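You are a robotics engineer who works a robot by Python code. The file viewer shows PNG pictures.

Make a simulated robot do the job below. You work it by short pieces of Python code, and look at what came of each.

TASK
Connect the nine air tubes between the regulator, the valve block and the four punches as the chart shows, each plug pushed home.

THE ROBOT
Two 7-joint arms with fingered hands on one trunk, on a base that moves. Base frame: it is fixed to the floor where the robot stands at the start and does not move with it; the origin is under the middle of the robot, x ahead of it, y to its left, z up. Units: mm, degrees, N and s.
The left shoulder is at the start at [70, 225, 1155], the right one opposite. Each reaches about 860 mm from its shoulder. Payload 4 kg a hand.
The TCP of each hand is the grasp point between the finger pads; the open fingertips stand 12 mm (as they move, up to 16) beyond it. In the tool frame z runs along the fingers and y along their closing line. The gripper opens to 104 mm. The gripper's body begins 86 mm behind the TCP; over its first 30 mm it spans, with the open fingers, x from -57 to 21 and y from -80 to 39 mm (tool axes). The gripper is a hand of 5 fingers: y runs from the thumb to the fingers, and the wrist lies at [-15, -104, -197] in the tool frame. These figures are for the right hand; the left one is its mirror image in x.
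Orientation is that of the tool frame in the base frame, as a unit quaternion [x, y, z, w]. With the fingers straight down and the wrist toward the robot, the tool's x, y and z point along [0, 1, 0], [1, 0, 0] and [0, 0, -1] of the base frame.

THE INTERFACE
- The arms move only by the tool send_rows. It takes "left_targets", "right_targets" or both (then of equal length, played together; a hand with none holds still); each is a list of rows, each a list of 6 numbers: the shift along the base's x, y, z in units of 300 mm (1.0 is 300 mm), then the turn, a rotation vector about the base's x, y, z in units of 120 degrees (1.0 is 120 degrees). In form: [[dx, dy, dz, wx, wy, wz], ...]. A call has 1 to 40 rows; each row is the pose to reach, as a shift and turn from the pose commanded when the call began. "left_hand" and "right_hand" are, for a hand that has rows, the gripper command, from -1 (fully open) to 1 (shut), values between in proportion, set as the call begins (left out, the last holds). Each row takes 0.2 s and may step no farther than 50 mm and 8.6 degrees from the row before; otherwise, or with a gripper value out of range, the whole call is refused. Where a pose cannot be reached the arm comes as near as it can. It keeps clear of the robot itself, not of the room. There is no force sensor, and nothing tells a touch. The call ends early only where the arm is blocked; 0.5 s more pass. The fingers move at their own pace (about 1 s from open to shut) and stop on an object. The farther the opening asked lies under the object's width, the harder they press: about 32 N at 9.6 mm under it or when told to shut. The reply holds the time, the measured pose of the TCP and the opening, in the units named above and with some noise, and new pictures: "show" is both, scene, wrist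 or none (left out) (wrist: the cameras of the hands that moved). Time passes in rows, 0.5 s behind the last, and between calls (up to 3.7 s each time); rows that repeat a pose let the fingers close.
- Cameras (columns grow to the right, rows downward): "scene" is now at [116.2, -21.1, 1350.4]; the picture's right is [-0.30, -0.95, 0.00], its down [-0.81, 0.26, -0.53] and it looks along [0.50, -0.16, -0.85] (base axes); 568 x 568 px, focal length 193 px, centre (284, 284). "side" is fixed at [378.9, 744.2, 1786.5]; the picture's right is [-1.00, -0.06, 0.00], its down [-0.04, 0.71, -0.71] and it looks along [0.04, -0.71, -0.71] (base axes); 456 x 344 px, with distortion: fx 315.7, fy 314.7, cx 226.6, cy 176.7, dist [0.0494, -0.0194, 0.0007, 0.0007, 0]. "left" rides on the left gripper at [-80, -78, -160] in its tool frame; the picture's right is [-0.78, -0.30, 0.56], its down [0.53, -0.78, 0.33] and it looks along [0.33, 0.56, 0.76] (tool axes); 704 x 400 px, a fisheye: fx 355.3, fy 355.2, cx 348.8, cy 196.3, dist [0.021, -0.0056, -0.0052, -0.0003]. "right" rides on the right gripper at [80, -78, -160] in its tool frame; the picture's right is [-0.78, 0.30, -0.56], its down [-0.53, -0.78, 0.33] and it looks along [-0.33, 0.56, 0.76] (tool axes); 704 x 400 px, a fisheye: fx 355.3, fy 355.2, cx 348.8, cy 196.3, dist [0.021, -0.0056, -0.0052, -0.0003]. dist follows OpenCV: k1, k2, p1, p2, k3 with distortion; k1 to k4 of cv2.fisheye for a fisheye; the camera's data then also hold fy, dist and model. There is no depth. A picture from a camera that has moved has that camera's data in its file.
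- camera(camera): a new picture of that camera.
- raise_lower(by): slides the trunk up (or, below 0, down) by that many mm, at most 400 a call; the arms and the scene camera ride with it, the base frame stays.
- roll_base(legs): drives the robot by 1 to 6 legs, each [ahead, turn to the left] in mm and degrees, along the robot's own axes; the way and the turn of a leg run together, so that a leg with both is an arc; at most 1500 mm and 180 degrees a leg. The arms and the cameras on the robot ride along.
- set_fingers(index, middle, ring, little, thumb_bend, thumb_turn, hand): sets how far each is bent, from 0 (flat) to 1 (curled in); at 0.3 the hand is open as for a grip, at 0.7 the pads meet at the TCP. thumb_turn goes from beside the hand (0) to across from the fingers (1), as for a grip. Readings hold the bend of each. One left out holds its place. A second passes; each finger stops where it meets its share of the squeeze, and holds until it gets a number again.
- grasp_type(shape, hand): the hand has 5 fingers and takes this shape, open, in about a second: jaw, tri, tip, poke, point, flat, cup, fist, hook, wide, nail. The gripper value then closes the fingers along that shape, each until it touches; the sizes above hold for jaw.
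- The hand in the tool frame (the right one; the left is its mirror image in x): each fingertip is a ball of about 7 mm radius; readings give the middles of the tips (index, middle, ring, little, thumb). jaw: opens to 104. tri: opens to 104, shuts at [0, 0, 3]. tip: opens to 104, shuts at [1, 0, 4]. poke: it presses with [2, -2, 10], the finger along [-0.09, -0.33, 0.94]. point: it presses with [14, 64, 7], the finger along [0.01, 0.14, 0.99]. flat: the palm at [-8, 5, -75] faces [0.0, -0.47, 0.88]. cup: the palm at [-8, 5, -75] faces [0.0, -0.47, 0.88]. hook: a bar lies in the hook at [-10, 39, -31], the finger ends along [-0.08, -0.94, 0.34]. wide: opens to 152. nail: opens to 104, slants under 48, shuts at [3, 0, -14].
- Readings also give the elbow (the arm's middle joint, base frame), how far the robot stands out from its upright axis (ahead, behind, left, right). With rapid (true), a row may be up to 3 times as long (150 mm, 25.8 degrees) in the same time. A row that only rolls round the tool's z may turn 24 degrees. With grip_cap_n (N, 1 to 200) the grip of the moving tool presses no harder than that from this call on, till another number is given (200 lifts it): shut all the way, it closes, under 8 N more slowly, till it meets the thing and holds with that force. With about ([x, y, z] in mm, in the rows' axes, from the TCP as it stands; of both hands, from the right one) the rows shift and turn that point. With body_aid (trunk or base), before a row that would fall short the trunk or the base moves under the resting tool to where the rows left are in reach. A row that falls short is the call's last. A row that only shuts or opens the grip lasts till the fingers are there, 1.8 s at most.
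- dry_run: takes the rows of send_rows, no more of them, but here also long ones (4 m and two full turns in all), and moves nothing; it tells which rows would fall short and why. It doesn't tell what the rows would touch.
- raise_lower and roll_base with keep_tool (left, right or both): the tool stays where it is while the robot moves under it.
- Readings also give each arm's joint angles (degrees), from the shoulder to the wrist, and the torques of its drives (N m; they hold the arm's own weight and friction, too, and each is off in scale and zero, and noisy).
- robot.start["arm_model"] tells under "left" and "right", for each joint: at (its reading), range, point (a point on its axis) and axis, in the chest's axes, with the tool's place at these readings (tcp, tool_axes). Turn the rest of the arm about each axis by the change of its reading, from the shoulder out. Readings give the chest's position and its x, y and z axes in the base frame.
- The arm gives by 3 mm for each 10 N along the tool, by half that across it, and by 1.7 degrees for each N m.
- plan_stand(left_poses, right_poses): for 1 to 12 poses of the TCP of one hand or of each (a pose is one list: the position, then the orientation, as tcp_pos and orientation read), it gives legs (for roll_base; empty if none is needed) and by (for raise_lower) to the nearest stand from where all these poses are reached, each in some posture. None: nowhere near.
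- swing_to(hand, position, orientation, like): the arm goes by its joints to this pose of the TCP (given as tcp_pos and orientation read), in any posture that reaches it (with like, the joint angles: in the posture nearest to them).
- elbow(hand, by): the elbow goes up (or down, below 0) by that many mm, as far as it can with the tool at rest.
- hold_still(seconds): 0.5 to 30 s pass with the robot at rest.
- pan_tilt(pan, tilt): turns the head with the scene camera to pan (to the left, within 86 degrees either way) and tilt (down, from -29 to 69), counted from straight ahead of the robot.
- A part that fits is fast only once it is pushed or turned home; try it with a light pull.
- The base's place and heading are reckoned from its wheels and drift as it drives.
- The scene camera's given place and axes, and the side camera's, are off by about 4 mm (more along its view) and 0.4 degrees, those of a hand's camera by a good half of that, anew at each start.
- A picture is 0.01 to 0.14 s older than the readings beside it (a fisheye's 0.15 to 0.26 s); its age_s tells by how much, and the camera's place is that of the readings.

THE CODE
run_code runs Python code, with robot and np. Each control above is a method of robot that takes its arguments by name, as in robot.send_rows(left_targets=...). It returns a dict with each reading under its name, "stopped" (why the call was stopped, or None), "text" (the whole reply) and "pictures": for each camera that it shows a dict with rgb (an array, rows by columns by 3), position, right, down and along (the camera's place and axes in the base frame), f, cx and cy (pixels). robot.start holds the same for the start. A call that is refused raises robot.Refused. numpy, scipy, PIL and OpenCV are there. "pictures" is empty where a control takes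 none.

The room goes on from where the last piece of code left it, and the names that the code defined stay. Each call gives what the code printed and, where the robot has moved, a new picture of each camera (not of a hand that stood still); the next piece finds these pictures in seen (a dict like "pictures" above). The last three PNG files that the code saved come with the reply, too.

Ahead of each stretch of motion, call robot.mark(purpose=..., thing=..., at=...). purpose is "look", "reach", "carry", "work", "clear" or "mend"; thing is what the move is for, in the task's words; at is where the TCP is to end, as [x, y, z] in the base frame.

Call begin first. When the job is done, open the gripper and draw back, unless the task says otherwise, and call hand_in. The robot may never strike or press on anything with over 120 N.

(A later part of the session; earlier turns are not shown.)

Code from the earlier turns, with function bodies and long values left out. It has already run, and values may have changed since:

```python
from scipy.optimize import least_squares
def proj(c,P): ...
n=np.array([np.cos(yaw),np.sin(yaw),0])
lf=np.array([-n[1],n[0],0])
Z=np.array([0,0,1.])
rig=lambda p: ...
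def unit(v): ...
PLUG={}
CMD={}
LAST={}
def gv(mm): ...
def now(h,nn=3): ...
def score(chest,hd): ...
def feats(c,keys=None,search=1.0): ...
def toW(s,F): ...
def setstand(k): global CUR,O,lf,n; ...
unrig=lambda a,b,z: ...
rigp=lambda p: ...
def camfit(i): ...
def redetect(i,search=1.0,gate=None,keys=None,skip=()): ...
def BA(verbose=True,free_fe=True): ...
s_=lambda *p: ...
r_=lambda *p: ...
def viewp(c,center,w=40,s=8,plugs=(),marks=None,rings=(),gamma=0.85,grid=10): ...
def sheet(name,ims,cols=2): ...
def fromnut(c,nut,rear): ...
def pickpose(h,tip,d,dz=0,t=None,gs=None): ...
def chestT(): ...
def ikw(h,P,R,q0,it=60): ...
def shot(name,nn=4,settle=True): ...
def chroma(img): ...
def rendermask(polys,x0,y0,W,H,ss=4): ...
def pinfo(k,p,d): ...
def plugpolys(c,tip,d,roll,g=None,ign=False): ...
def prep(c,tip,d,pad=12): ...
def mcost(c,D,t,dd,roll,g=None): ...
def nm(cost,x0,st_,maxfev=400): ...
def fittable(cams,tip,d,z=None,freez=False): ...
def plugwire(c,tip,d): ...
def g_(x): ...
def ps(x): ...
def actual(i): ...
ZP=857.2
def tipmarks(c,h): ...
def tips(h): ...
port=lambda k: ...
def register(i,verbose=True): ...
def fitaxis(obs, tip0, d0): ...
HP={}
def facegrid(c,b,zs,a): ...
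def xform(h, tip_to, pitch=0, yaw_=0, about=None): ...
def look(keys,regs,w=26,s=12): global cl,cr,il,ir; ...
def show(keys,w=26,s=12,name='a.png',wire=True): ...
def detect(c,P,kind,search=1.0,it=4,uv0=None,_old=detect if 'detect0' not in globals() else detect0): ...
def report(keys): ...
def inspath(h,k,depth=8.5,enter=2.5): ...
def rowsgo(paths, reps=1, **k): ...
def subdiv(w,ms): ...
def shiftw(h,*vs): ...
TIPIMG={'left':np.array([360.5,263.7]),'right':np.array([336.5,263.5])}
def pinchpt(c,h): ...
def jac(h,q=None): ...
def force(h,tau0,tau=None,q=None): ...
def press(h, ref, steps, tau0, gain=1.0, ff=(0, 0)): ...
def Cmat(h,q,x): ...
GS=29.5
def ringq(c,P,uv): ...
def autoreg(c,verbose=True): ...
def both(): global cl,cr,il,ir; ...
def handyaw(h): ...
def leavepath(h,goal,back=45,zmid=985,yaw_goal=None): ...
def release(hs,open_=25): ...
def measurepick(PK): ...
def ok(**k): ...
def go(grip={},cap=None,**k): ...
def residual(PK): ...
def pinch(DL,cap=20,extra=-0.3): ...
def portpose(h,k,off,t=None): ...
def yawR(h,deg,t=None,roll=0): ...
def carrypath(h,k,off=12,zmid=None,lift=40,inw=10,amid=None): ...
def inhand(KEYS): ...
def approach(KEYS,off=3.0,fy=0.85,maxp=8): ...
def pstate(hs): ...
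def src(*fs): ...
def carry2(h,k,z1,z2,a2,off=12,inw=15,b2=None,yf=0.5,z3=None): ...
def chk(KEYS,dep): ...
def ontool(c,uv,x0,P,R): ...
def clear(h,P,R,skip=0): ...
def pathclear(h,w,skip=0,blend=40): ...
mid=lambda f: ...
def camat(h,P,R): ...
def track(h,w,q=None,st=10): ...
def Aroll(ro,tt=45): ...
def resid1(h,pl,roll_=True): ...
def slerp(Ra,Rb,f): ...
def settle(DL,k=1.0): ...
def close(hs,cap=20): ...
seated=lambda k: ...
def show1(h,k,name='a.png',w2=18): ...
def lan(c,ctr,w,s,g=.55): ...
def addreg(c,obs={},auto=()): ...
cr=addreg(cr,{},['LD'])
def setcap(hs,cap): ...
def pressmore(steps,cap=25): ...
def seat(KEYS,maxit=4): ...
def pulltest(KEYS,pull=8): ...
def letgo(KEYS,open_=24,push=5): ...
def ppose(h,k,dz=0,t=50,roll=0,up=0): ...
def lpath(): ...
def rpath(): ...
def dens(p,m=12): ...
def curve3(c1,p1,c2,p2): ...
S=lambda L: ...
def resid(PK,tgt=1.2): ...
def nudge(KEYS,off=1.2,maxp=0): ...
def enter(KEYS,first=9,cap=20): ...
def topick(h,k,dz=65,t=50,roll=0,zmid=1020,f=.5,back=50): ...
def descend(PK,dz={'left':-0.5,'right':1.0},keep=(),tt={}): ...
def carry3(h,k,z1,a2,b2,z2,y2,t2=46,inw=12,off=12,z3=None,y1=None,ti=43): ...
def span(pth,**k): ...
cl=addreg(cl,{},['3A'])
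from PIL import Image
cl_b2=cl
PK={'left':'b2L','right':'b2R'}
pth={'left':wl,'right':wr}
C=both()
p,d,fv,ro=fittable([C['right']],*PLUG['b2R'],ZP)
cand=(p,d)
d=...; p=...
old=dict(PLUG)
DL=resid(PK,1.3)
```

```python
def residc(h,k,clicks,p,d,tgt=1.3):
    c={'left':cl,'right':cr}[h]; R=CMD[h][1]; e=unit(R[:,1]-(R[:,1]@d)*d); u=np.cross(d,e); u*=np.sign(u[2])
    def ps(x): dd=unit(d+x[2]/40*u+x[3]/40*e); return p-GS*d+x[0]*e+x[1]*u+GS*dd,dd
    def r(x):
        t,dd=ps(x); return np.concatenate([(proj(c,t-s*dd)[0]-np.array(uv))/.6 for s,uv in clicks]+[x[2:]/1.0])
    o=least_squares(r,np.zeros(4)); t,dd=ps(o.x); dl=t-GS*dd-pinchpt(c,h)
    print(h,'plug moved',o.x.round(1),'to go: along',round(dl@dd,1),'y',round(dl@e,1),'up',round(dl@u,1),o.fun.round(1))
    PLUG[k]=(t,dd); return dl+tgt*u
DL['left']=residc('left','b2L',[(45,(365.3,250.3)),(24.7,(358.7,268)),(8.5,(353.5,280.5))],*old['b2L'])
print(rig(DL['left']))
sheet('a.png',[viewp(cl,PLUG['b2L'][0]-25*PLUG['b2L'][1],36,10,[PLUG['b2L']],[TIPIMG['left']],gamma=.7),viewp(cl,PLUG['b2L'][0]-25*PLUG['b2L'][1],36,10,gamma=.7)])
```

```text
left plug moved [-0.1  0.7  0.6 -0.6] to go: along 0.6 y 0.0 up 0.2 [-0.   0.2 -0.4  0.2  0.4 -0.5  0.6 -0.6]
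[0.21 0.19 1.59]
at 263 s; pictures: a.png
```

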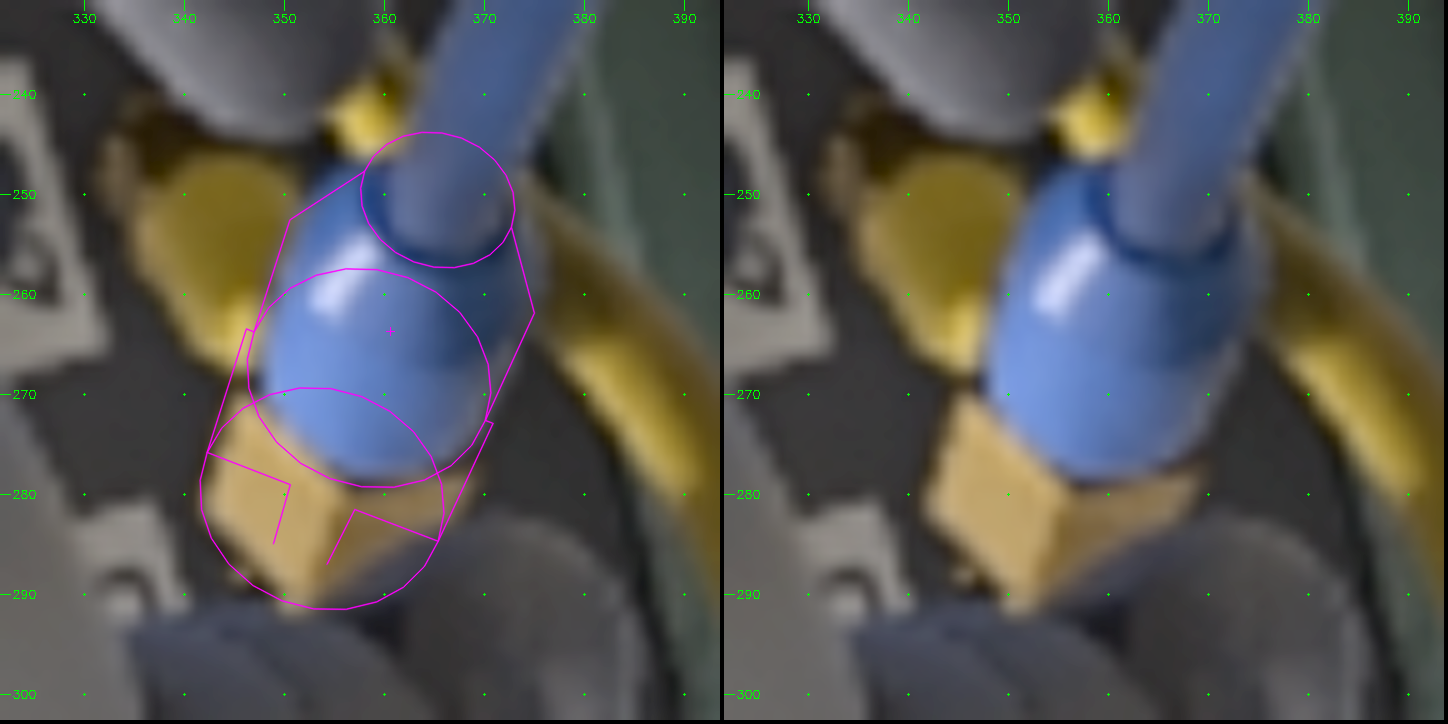

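```python
DL['left']=DL['left']*0.7
settle(DL)
DLr=resid({'right':'b2R'},1.3)
sheet('b.png',[viewp(cl,PLUG['b2L'][0]-25*PLUG['b2L'][1],36,10,[PLUG['b2L']],[TIPIMG['left']],gamma=.7)])
```

```text
left tcp [ 382.3 -140.2  898.4] gap 24.8 q [  71.    2. -113.   88.    8.  -94.   48.] el [ 262.  118. 1141.] err(rig) [-1.1 -1.5 -0.3] rot [-0.4 -0.2 -0.1]
right tcp [ 344.8 -583.   859.5] gap 27.9 q [ 33.  58. -56.  84.   9. -25.   3.] el [-104. -526. 1106.] err(rig) [-2.   0.4  1.3] rot [0.1 0.1 0.3]
t 263.4 base [-155.3, 2.7, -14.4] chest [-156.8, 0.3, 1255.9]
229 left no ports
230 right [ 0.01 -0.96 -0.6  -0.17 -0.09  0.13] {'CD': [0.0, -0.1]}
right plug moved [-0.2 -0.2  0.6] to go: along -0.1 y 0.3 up -1.2
at 263 s; pictures: scene, side, a.png, b.png
```

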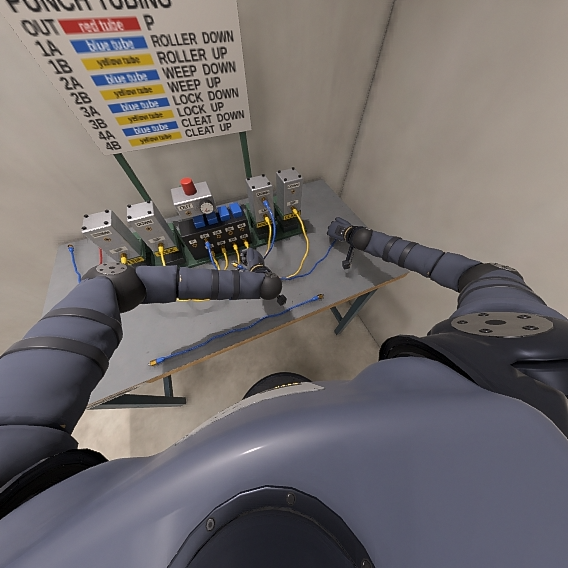

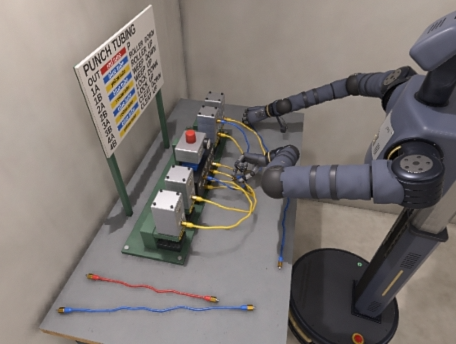

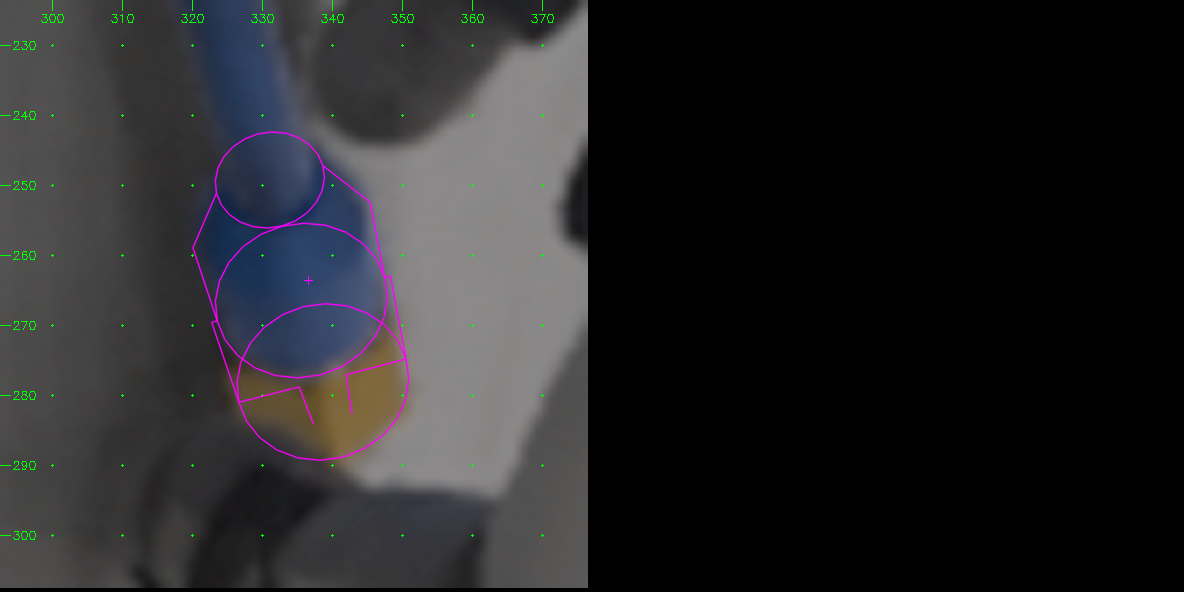

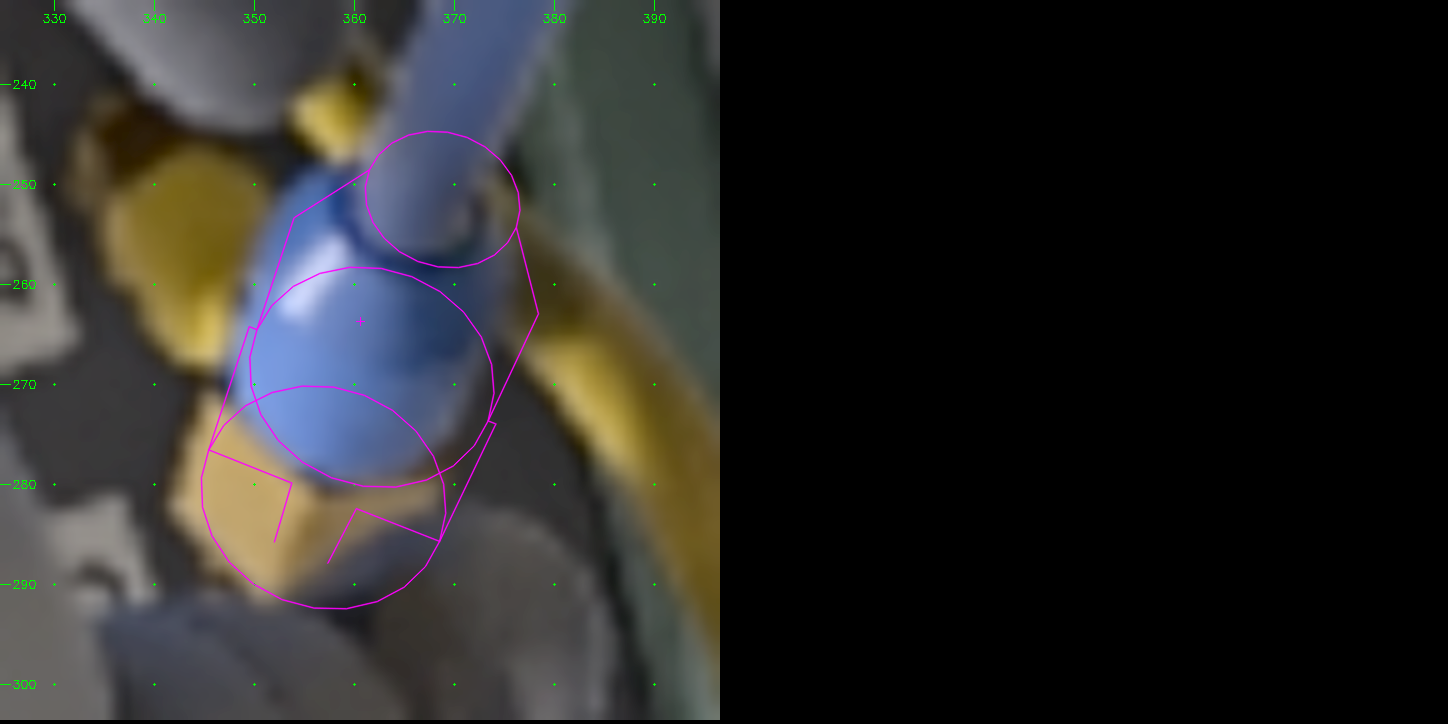

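```python
close(['left','right'],cap=15)
```

```text
left tcp [ 382.3 -140.1  898.5] gap 8.6 q [  71.    2. -113.   88.    8.  -94.   48.] el [ 262.  118. 1141.] err(rig) [-1.1 -1.4 -0.2] rot [-0.4 -0.2 -0.1]
right tcp [ 344.6 -583.2  859.8] gap 18.1 q [ 33.  58. -56.  84.   9. -25.   3.] el [-104. -526. 1106.] err(rig) [-2.2  0.2  1.6] rot [0.1 0.1 0.3]
t 265.1 base [-155.3, 2.7, -14.4] chest [-156.9, 0.3, 1255.9]
left [[-1.3, 11.0, 4.4], [-0.1, -12.4, 3.3]] [-0.5 23.4  1.1]
right [[1.2, 11.3, 2.7], [0.0, -12.3, 2.1]] [ 0.6 23.7  0.8]
at 265 s; pictures: scene, right, left, side, a.png
```

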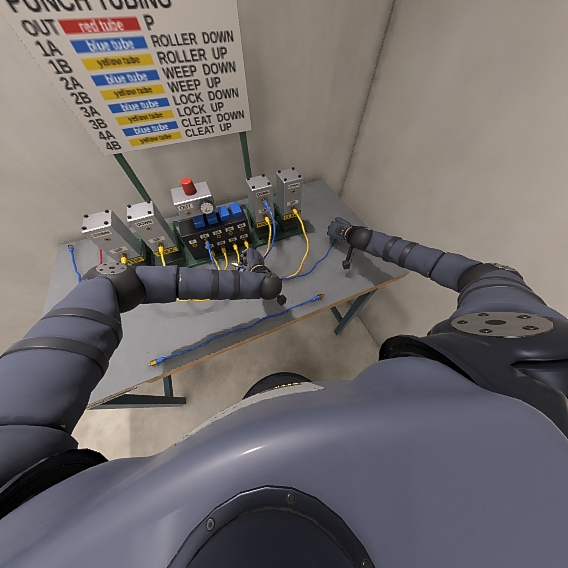

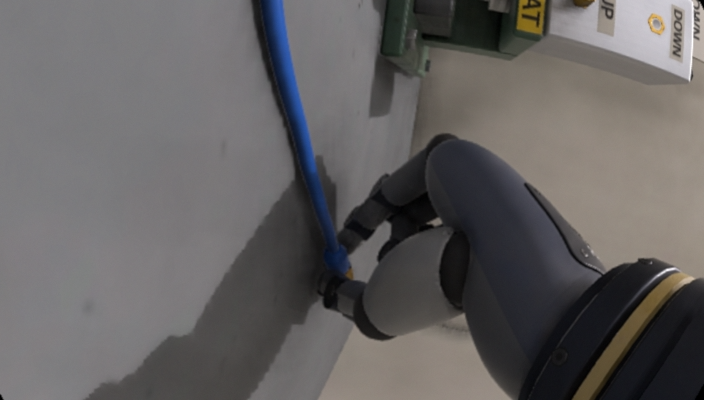

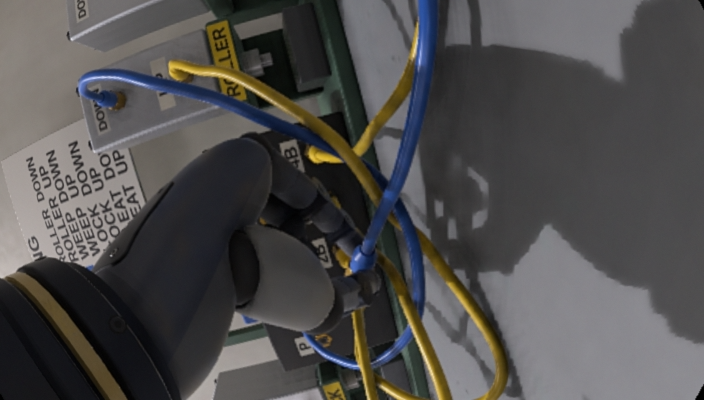

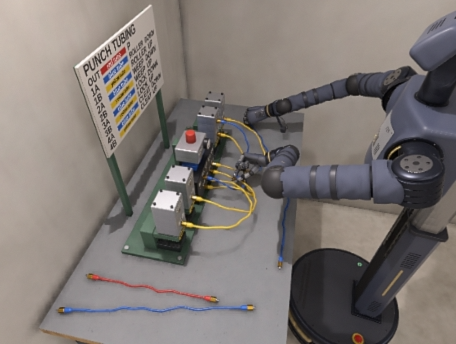

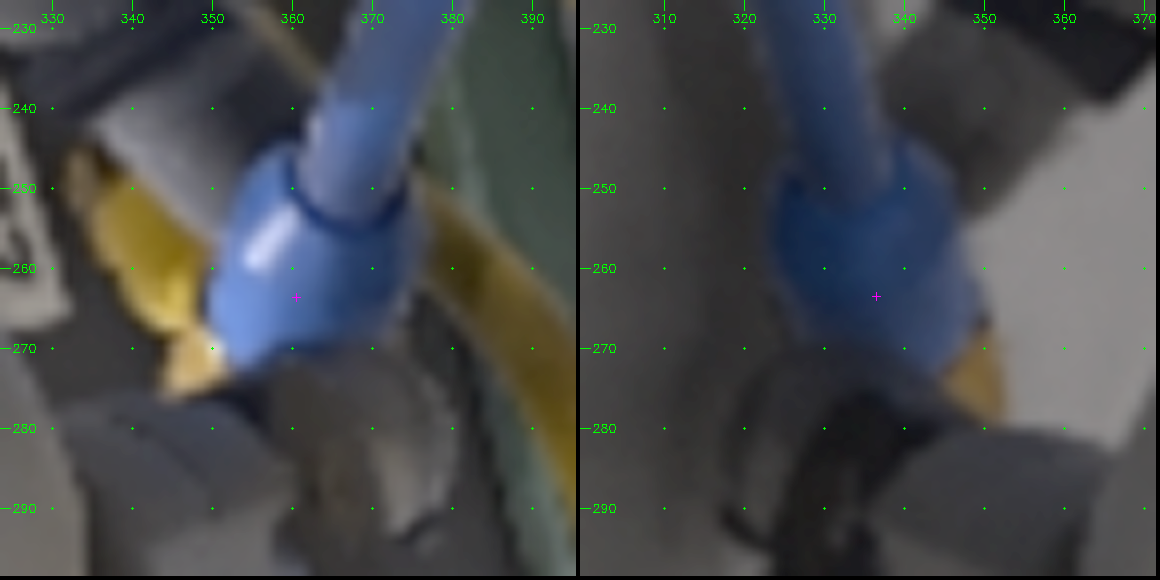

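```python
KEYS={'left':'4A','right':'CD'}
P,R=CMD['left']; Pe,Re=portpose('left','4A',12,41)
wl=[(unrig(400,-88,940),yawR('left',38,50)),(unrig(415,-118,962),yawR('left',15,44)),(Pe-30*n+8*Z,Re),(Pe,Re)]
Pe,Re=portpose('right','CD',12,43)
wr=[(unrig(420,-500,925),yawR('right',-50,48)),(unrig(410,-420,1020),yawR('right',-28,45)),(Pe-36*n+8*Z,Re),(Pe,Re)]
pth={'left':wl,'right':wr}
print(ok(step=24,**pth)); print(span(pth,step=24))
for h in pth: print(h,pathclear(h,pth[h]))
```

```text
(True, 'every row is in reach')
[444. 435. 425. 412. 396. 379. 361. 344. 328. 312. 297. 282. 268. 255. 243. 231. 225. 224. 224.]
left ((37.7, 'valve', (0, 20, 3)), 0.97)
right ((-1.7, 'table', (0, -20, 3)), 0.0)
at 265 s; pictures: scene, side
```

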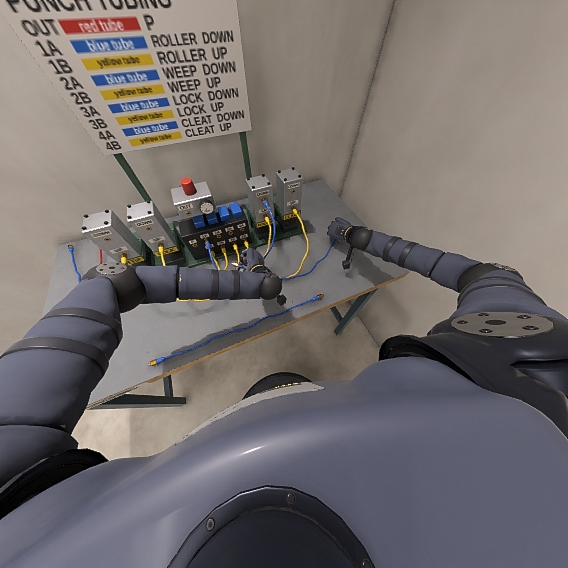

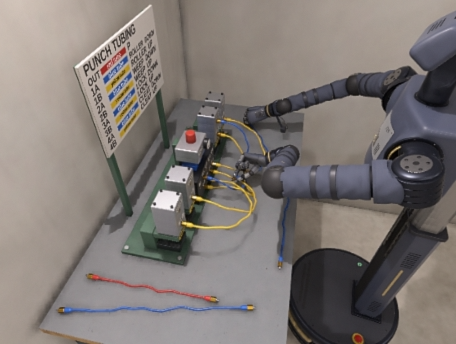

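```python
robot.mark(purpose='carry',thing='blue tube to 4A and CLEAT DOWN',at=wl[-1][0].round().tolist())
go(step=24,**pth)
inhand(KEYS)
print([np.array(LAST[h+'_fingertips'])[::4] for h in KEYS])
```

```text
left tcp [ 444.6 -207.2  949.6] gap 9.0 q [  89.   16. -115.   86.   35.  -26.   15.] el [ 297.  195. 1240.] err(rig) [-0.4 -2.  -0. ] rot [-0.1  0.2  0.3]
right tcp [ 412.6 -400.6 1049.9] gap 18.1 q [ 67.  56. -66.  87. 107. -47. -94.] el [ -34. -536. 1184.] err(rig) [-1.8  2.7  0.4] rot [0.3 0.  0.3]
t 269.4 base [-155.3, 2.7, -14.4] chest [-155.9, 2.4, 1253.8]
233 left [-0.45 -0.83  0.35 -0.13  0.06 -0.03] {'3A': [-0.0, -0.1]}
234 right no ports
left 4A tip-port [-12.1  -1.5  -5.3] yaw 0.0 pitch -1.0 pinch-axis [-30.1  -1.5  -5. ]
right CD tip-port [-12.1   1.7  -3. ] yaw -0.0 pitch 1.0 pinch-axis [-30.1   1.7  -3.3]
[array([[ -1.3,  11. ,   4.4],
       [ -0.1, -12.4,   3.3]]), array([[  1.2,  11.3,   2.7],
       [  0.3, -13.5,   1.5]])]
at 269 s; pictures: scene, right, left, side, a.png
```

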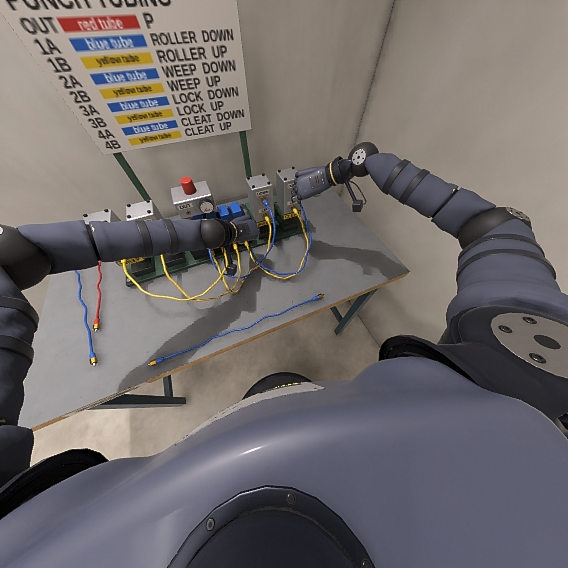

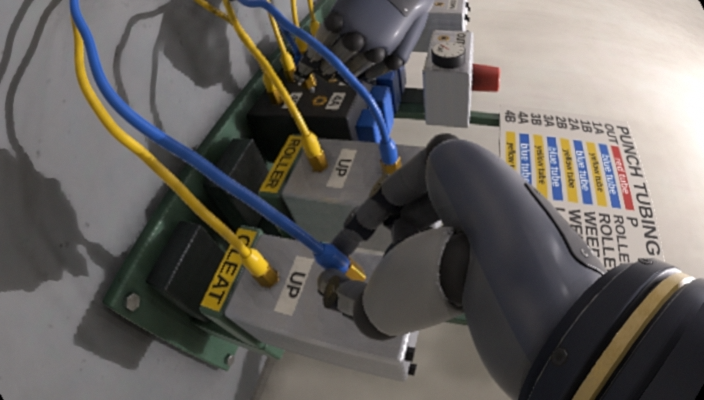

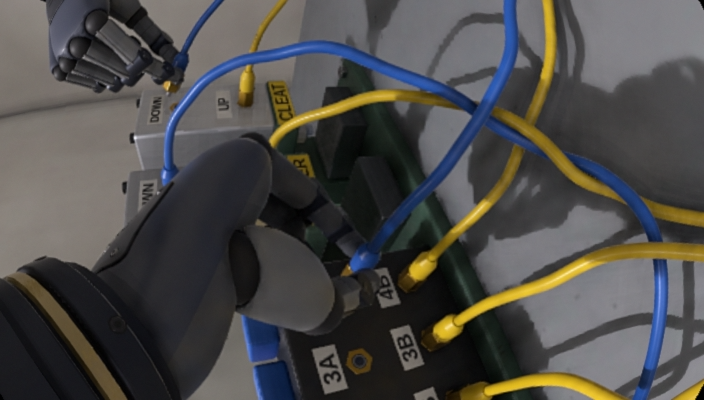

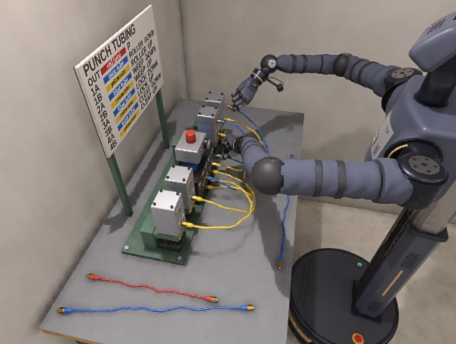

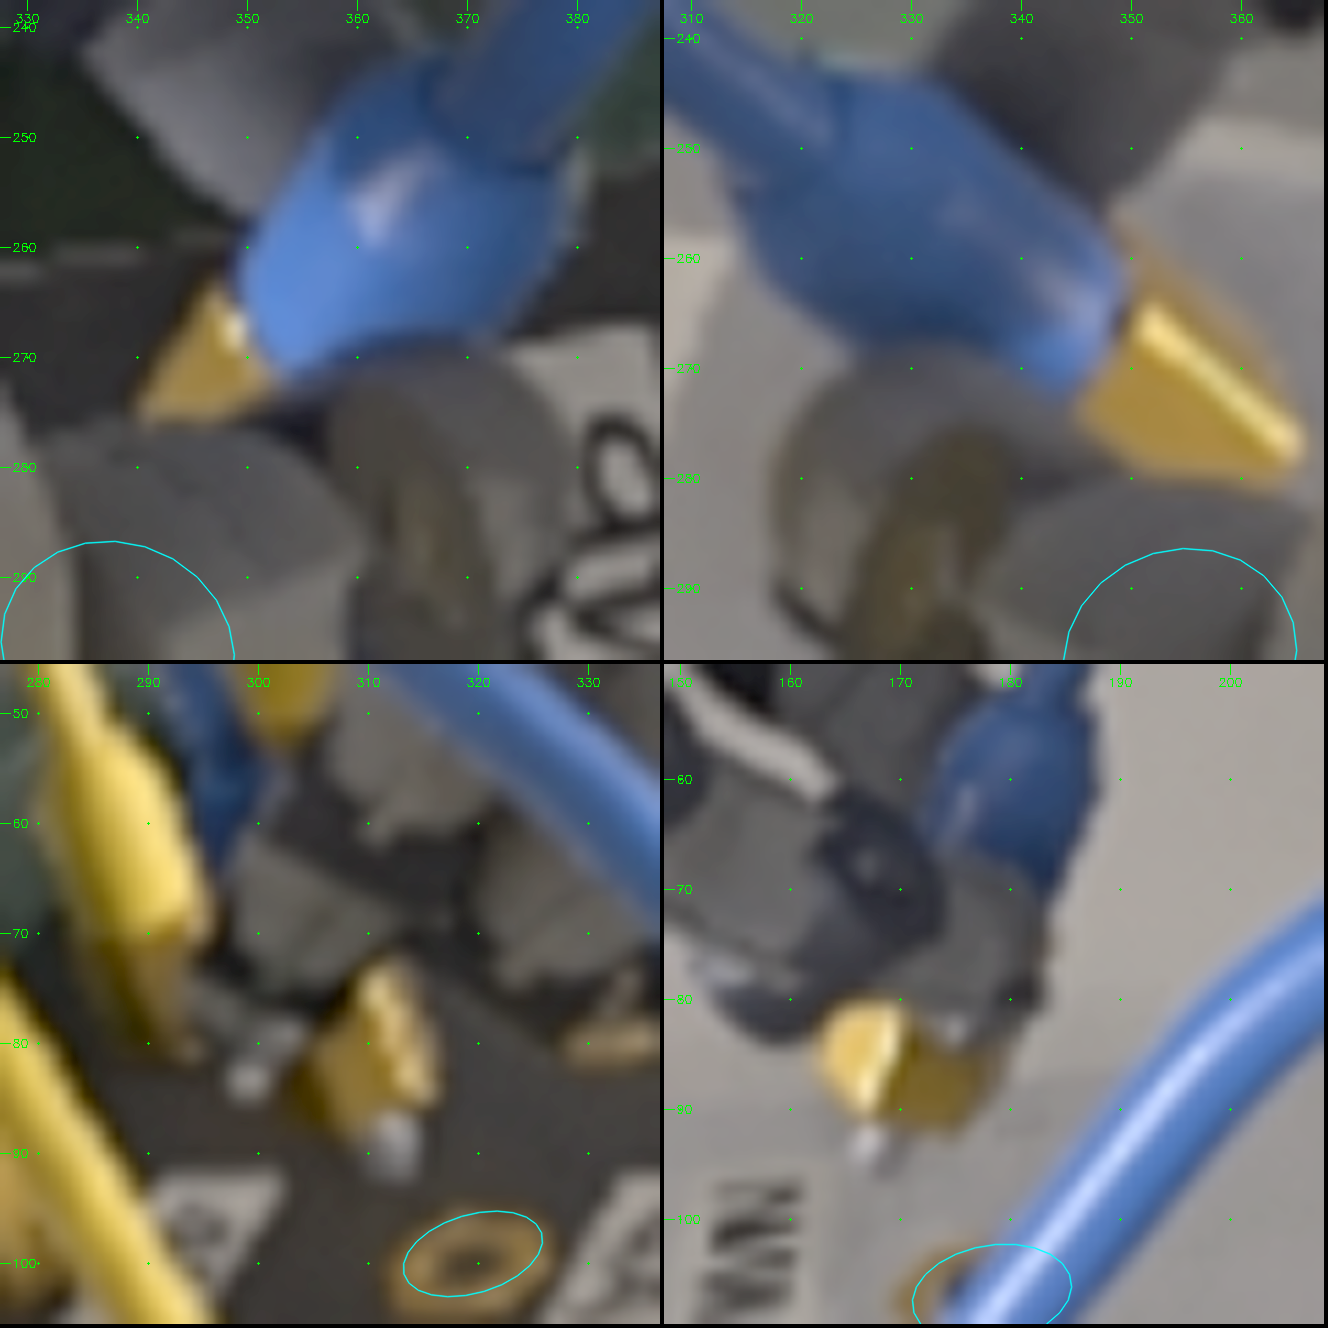

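```python
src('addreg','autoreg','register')
cr=addreg(cr,{'4A':(320,100)},False)
HP['left']=fitaxis([(cl,45,(372,246.5),.7),(cl,24.7,(359.3,265.3),.7),(cr,0,(312.8,91.5),.5),(cr,8.5,(310,84.5),.6),(cr,45,(295,51),2)],*HP['left'])
HP['right']=fitaxis([(cr,45,(318.5,248),.7),(cr,24.7,(339.5,265),.9),(cl,0,(166.5,95),.5),(cl,8.5,(170.5,87),.6),(cl,45,(183,52),1)],*HP['right'])
report(KEYS); show(KEYS)
```

```text
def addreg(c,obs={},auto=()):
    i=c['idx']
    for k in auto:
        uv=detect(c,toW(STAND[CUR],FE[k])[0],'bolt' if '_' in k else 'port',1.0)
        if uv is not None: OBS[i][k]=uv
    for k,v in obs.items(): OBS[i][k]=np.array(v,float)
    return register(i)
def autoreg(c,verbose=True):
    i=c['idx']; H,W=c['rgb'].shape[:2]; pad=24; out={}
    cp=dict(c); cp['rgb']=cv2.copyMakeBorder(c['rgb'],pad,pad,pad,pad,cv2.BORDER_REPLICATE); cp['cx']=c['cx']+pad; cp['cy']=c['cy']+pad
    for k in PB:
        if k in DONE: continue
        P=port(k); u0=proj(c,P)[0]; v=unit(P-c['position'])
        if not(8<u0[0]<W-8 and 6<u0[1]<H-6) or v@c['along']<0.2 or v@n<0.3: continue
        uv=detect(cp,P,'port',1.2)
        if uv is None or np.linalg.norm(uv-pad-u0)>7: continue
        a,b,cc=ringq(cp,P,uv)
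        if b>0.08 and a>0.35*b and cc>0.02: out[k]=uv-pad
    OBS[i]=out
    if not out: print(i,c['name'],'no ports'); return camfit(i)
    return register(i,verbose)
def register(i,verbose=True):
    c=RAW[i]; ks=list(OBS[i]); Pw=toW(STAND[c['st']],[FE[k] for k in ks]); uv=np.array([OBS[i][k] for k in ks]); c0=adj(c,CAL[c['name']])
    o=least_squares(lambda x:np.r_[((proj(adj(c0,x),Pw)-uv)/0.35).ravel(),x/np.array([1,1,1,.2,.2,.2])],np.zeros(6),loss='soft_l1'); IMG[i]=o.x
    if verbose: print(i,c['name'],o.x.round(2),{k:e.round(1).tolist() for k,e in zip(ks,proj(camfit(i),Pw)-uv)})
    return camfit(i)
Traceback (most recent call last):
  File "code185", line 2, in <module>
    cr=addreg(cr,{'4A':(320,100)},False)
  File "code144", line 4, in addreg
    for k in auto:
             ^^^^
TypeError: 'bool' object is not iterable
at 269 s; pictures: none, as the robot has not moved
```

```python
cr=addreg(cr,{'4A':(319.7,100)})
HP['left']=fitaxis([(cl,45,(372,246.5),.7),(cl,24.7,(359.3,265.3),.7),(cr,0,(312.8,91.5),.5),(cr,8.5,(310,84.5),.6),(cr,45,(295,51),2)],*HP['left'])
HP['right']=fitaxis([(cr,45,(318.5,248),.7),(cr,24.7,(339.5,265),.9),(cl,0,(166.5,95),.5),(cl,8.5,(170.5,87),.6),(cl,45,(183,52),1)],*HP['right'])
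report(KEYS); show(KEYS)
```

```text
234 right [-0.08 -0.31 -0.09 -0.09  0.02 -0.  ] {'4A': [-0.0, -0.0]}
res [ 0.2  0.3  0.3 -0.6 -0.  -0.5  0.3  0.2  1.7  1.8]
res [-0.1  0.2  1.8 -0.1  1.2 -0.4 -0.7  0.1  1.4 -0.3]
left 4A tip-port [-13.5  -2.7  -3.4] yaw -0.6 pitch 4.6 pinch-axis [-31.5  -2.5  -4.9]
right CD tip-port [-17.9   4.4   8.6] yaw 4.6 pitch 24.0 pinch-axis [-34.2   3.1   1.2]
at 269 s; pictures: a.png
```

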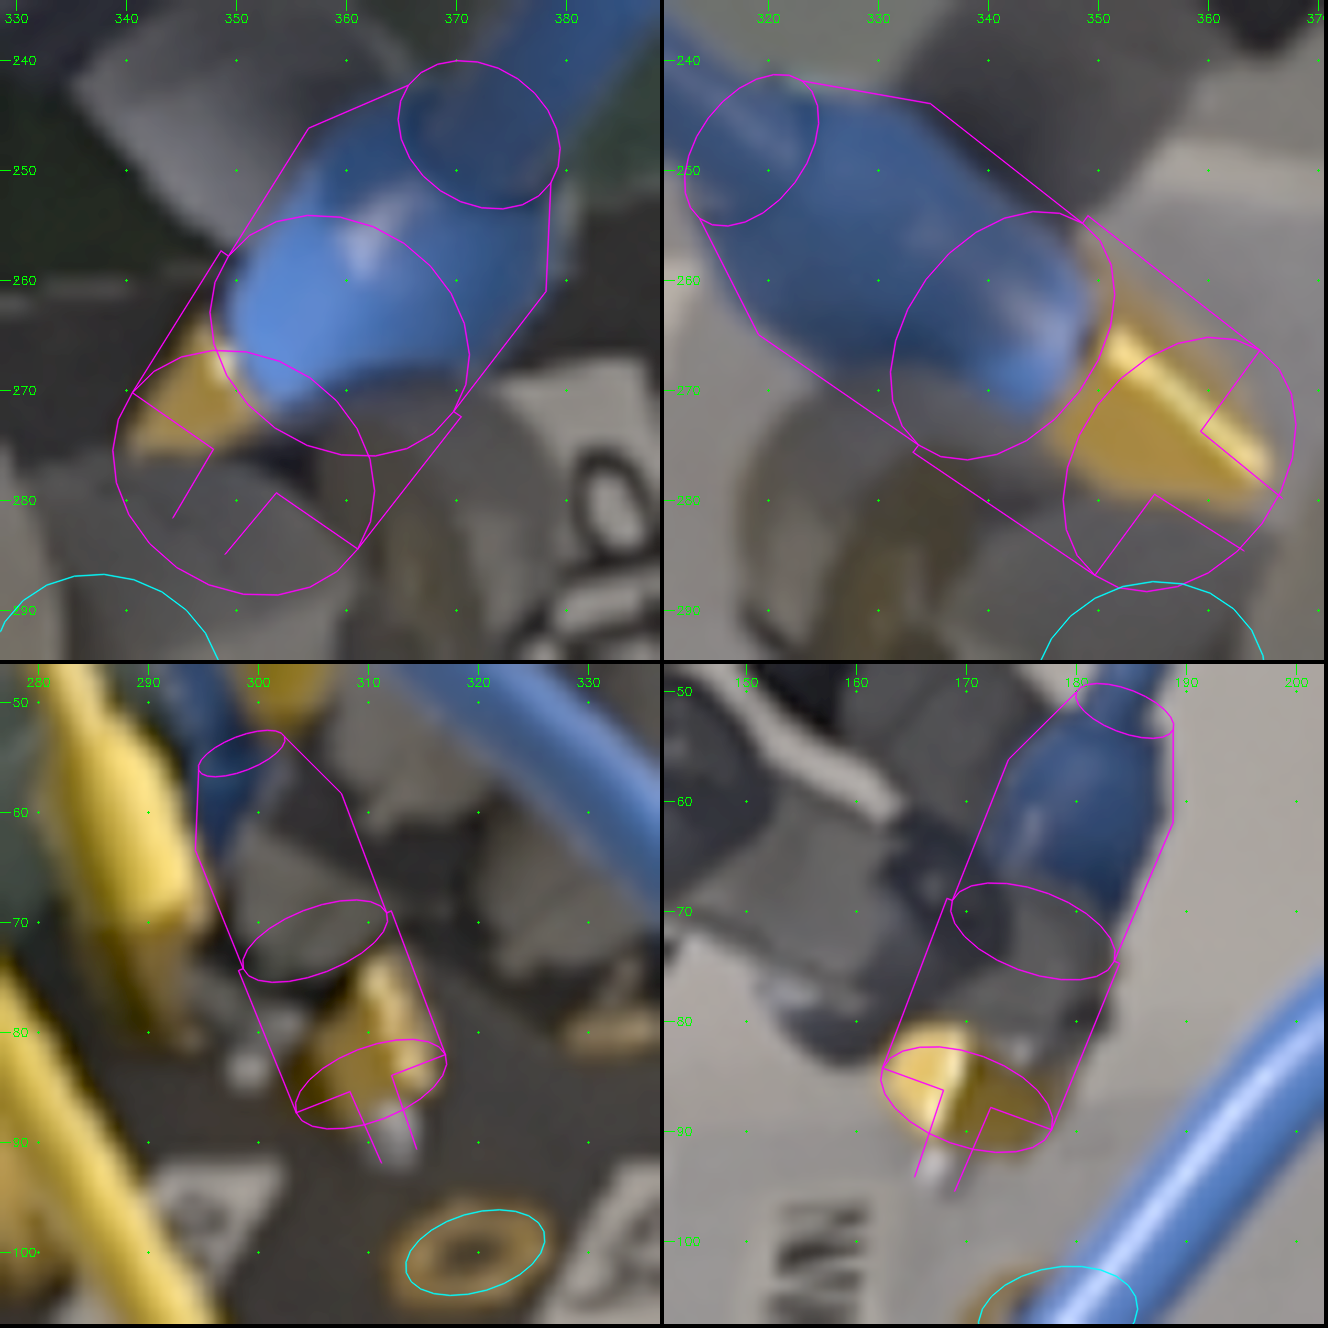

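```python
for mp in (10,14,18):
    t,d=HP['right']; a,hp=xform('right',port('CD')-3.5*n,mp,-3.5)
    b=(a[0]+12*n+5*Z,a[1])
    print(mp,ok(right=[a,b]),clear('right',*b,skip=2),clear('right',*b))
print([j['range'] for j in robot.start['arm_model']['right']['joints']] if 'joints' in robot.start['arm_model']['right'] else robot.start['arm_model']['right'].keys())
```

```text
10 (True, 'every row is in reach') (11.5, 'CLEAT', (-29, 42, -48)) (8.7, 'CLEAT', (0, 20, 3))
14 (True, 'every row is in reach') (9.5, 'CLEAT', (-29, 42, -48)) (9.1, 'CLEAT', (0, 20, 3))
18 (True, 'every row is in reach') (7.8, 'CLEAT', (-29, 42, -48)) (7.8, 'CLEAT', (-29, 42, -48))
dict_keys(['at', 'range', 'point', 'axis', 'slides', 'tcp', 'tool_axes'])
at 269 s; pictures: scene, side
```

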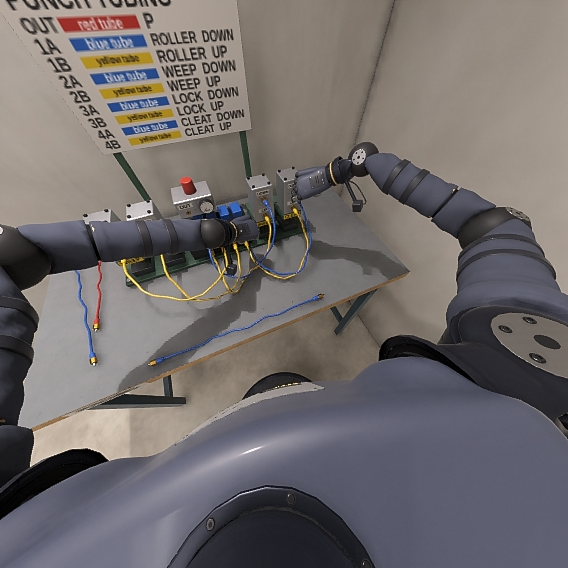

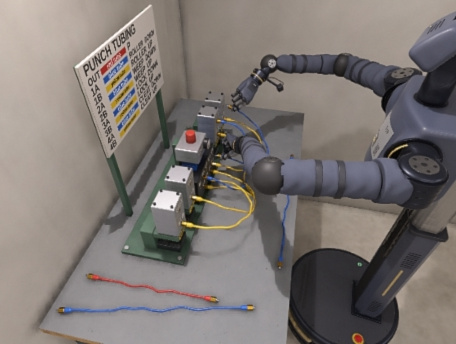

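```python
def approach(KEYS,off=3.0,fy=0.85,maxp=8,cap=None):
    pth={}
    for h,k in KEYS.items():
        t,d=HP[h]; yw=np.degrees(np.arctan2(d@lf,d@n)); pt=np.degrees(np.arcsin(d[2]))
        a,hp=xform(h,port(k)-off*n,np.clip(pt,-maxp,maxp),-fy*yw); pth[h]=[a]; HP[h]=hp
    go(step=12,nrows=6,cap=cap,**pth)
    both(); show(KEYS); report(KEYS)
robot.mark(purpose='work',thing='blue tube plugs into 4A and CLEAT DOWN',at=portpose('left','4A',-8.5,41)[0].round().tolist())
approach(KEYS,off=3.5,maxp=14,cap=19)
```

```text
left tcp [ 455.3 -205.6  954.2] gap 9.0 q [  95.   13. -122.   82.   49.  -18.   12.] el [ 296.  177. 1272.] err(rig) [-0.4 -1.1 -1.3] rot [-0.4  0.3  0.3]
right tcp [ 424.9 -405.3 1049.3] gap 14.0 q [ 76.  49. -70.  75. 107. -60. -85.] el [  13. -521. 1202.] err(rig) [-1.6  2.5  1.8] rot [-0.1  0.1  0.1]
t 271.1 base [-155.3, 2.7, -14.4] chest [-156.5, 2.1, 1252.4]
235 left [-0.5  -0.47  0.22 -0.08  0.07 -0.03] {'3A': [-0.0, -0.0]}
236 right no ports
left 4A tip-port [-3.5 -0.   0. ] yaw -0.1 pitch 0.0 pinch-axis [-21.5   0.   -0. ]
right CD tip-port [-3.5 -0.   0. ] yaw 0.4 pitch 10.1 pinch-axis [-21.2  -0.1  -3.1]
at 271 s; pictures: scene, right, left, side, a.png
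```

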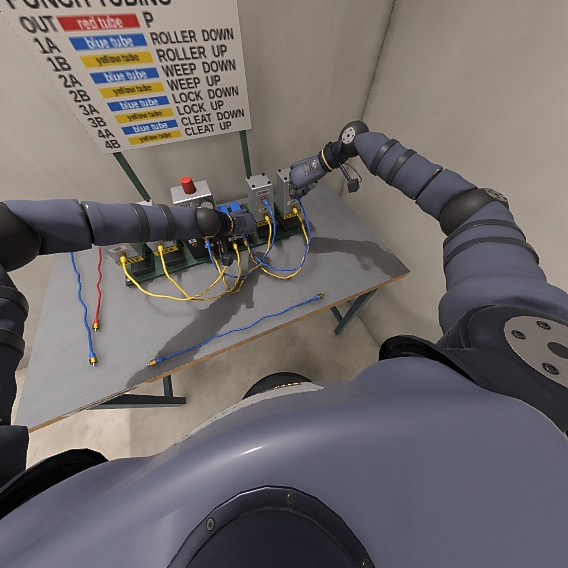

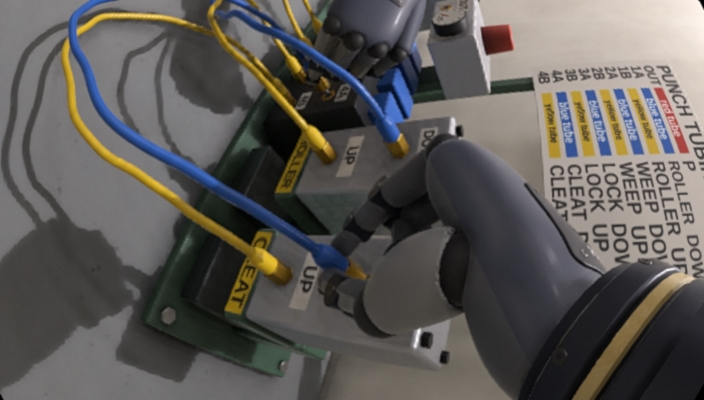

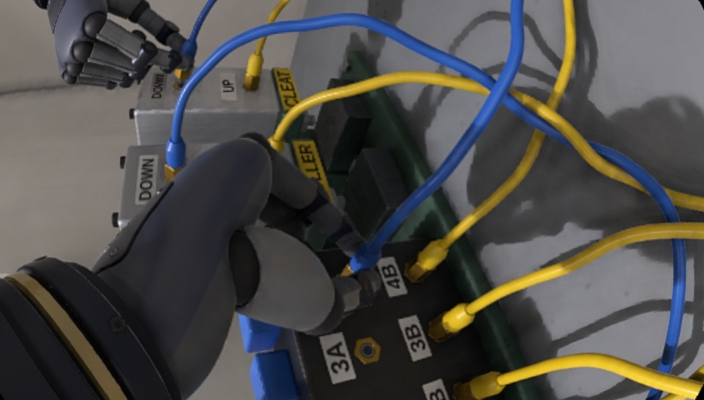

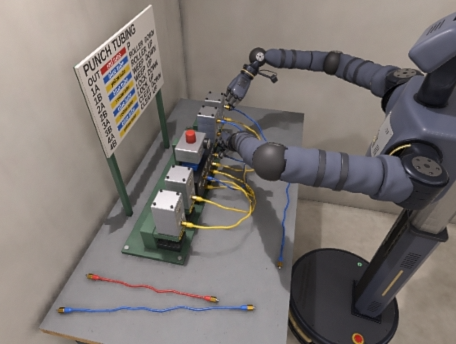

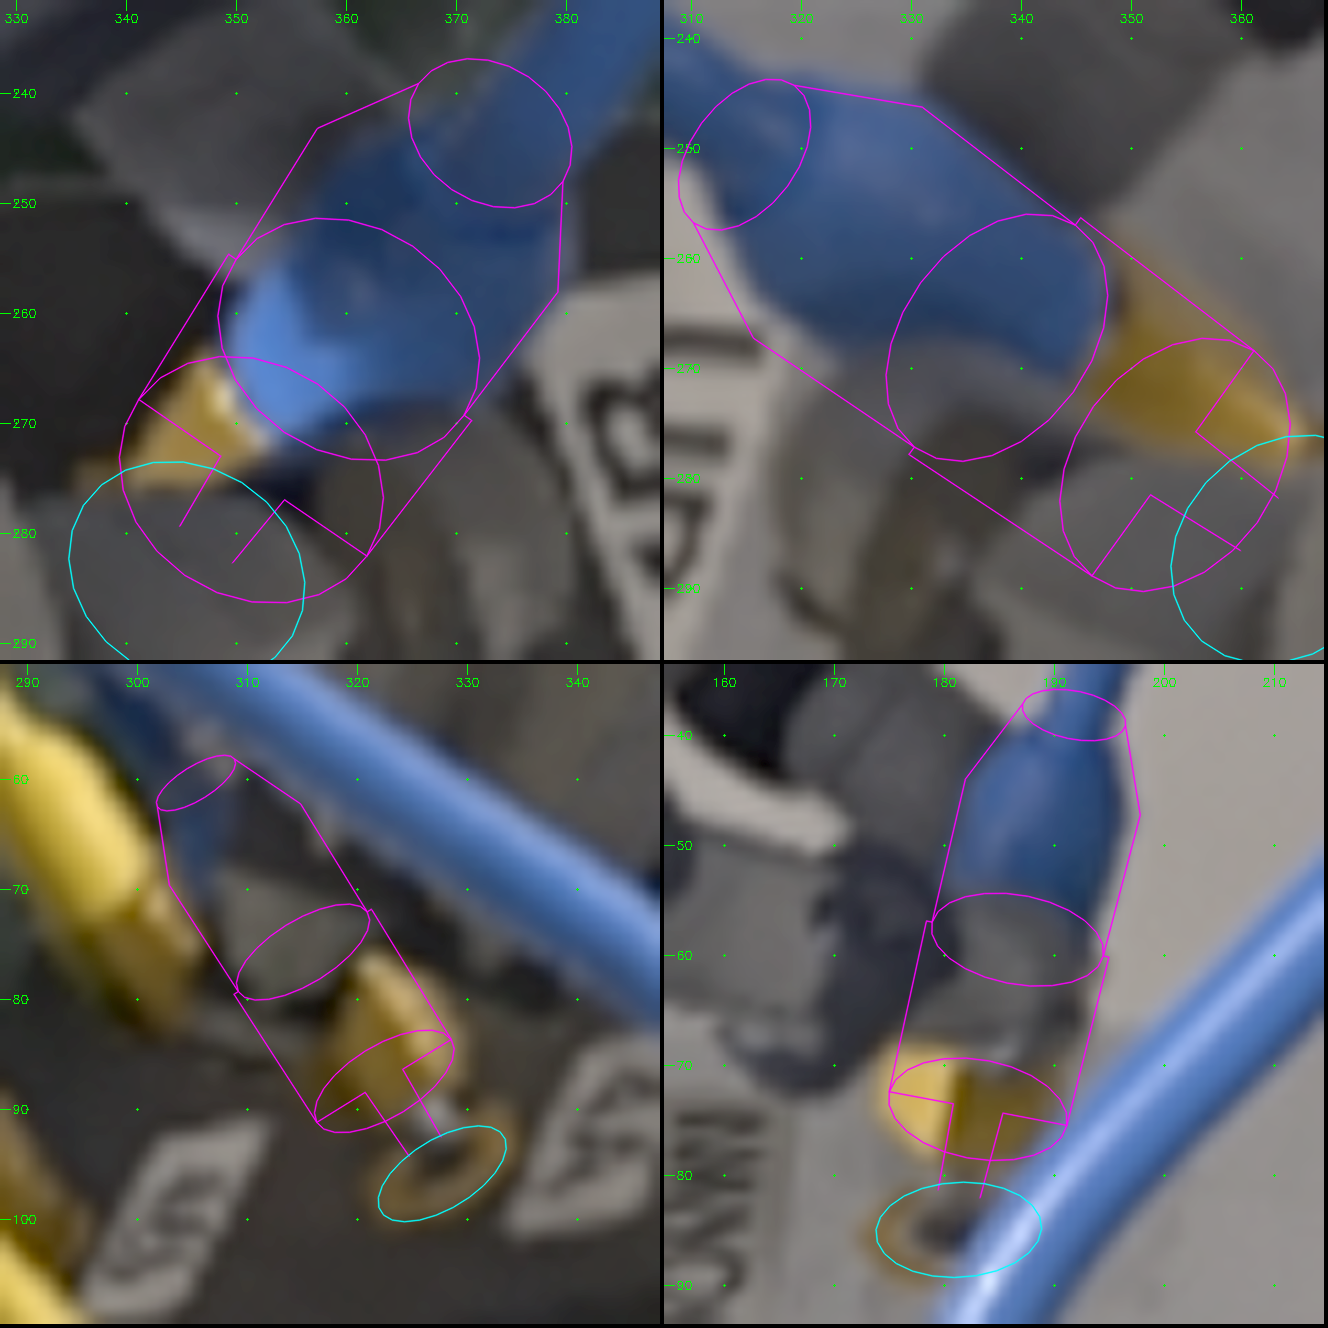

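```python
cr=addreg(cr,{'4A':(328.3,95.5)}); cl=addreg(cl,{'CD':(180.4,85.2)})
HP['left']=fitaxis([(cl,45,(372,247),.7),(cl,24.7,(359.3,265.3),.7),(cr,0,(327.6,92.3),.6),(cr,8.5,(323.6,86.3),.6)],*HP['left'])
HP['right']=fitaxis([(cr,45,(317,248.5),.8),(cr,24.7,(339.5,265),.9),(cl,8.5,(182,73),.6),(cl,45,(191.5,38.5),.8)],*HP['right'])
report(KEYS); show(KEYS)
sheet('b.png',[viewp(cr,port('4A')-10*n,20,16,gamma=.6),viewp(cl,port('CD')-10*n,20,16,gamma=.8)])
```

```text
236 right [-0.23  0.11  0.02  0.03  0.06  0.02] {'4A': [-0.0, 0.0]}
235 left [-0.48 -0.46  0.4  -0.07 -0.   -0.17] {'3A': [-0.1, -0.0], 'CD': [0.1, -0.0]}
res [-0.1  0.1  0.4 -0.3 -0.1  0.1  0.6 -0. ]
res [-0.9 -0.7 -0.8  0.9 -0.5  1.  -1.4  0. ]
left 4A tip-port [-3.3  1.4  0.4] yaw -0.7 pitch -1.0 pinch-axis [-21.3   1.6   0.7]
right CD tip-port [-4.  -0.5  0.5] yaw -1.8 pitch 10.3 pinch-axis [-21.7   0.   -2.7]
at 271 s; pictures: a.png, b.png
```

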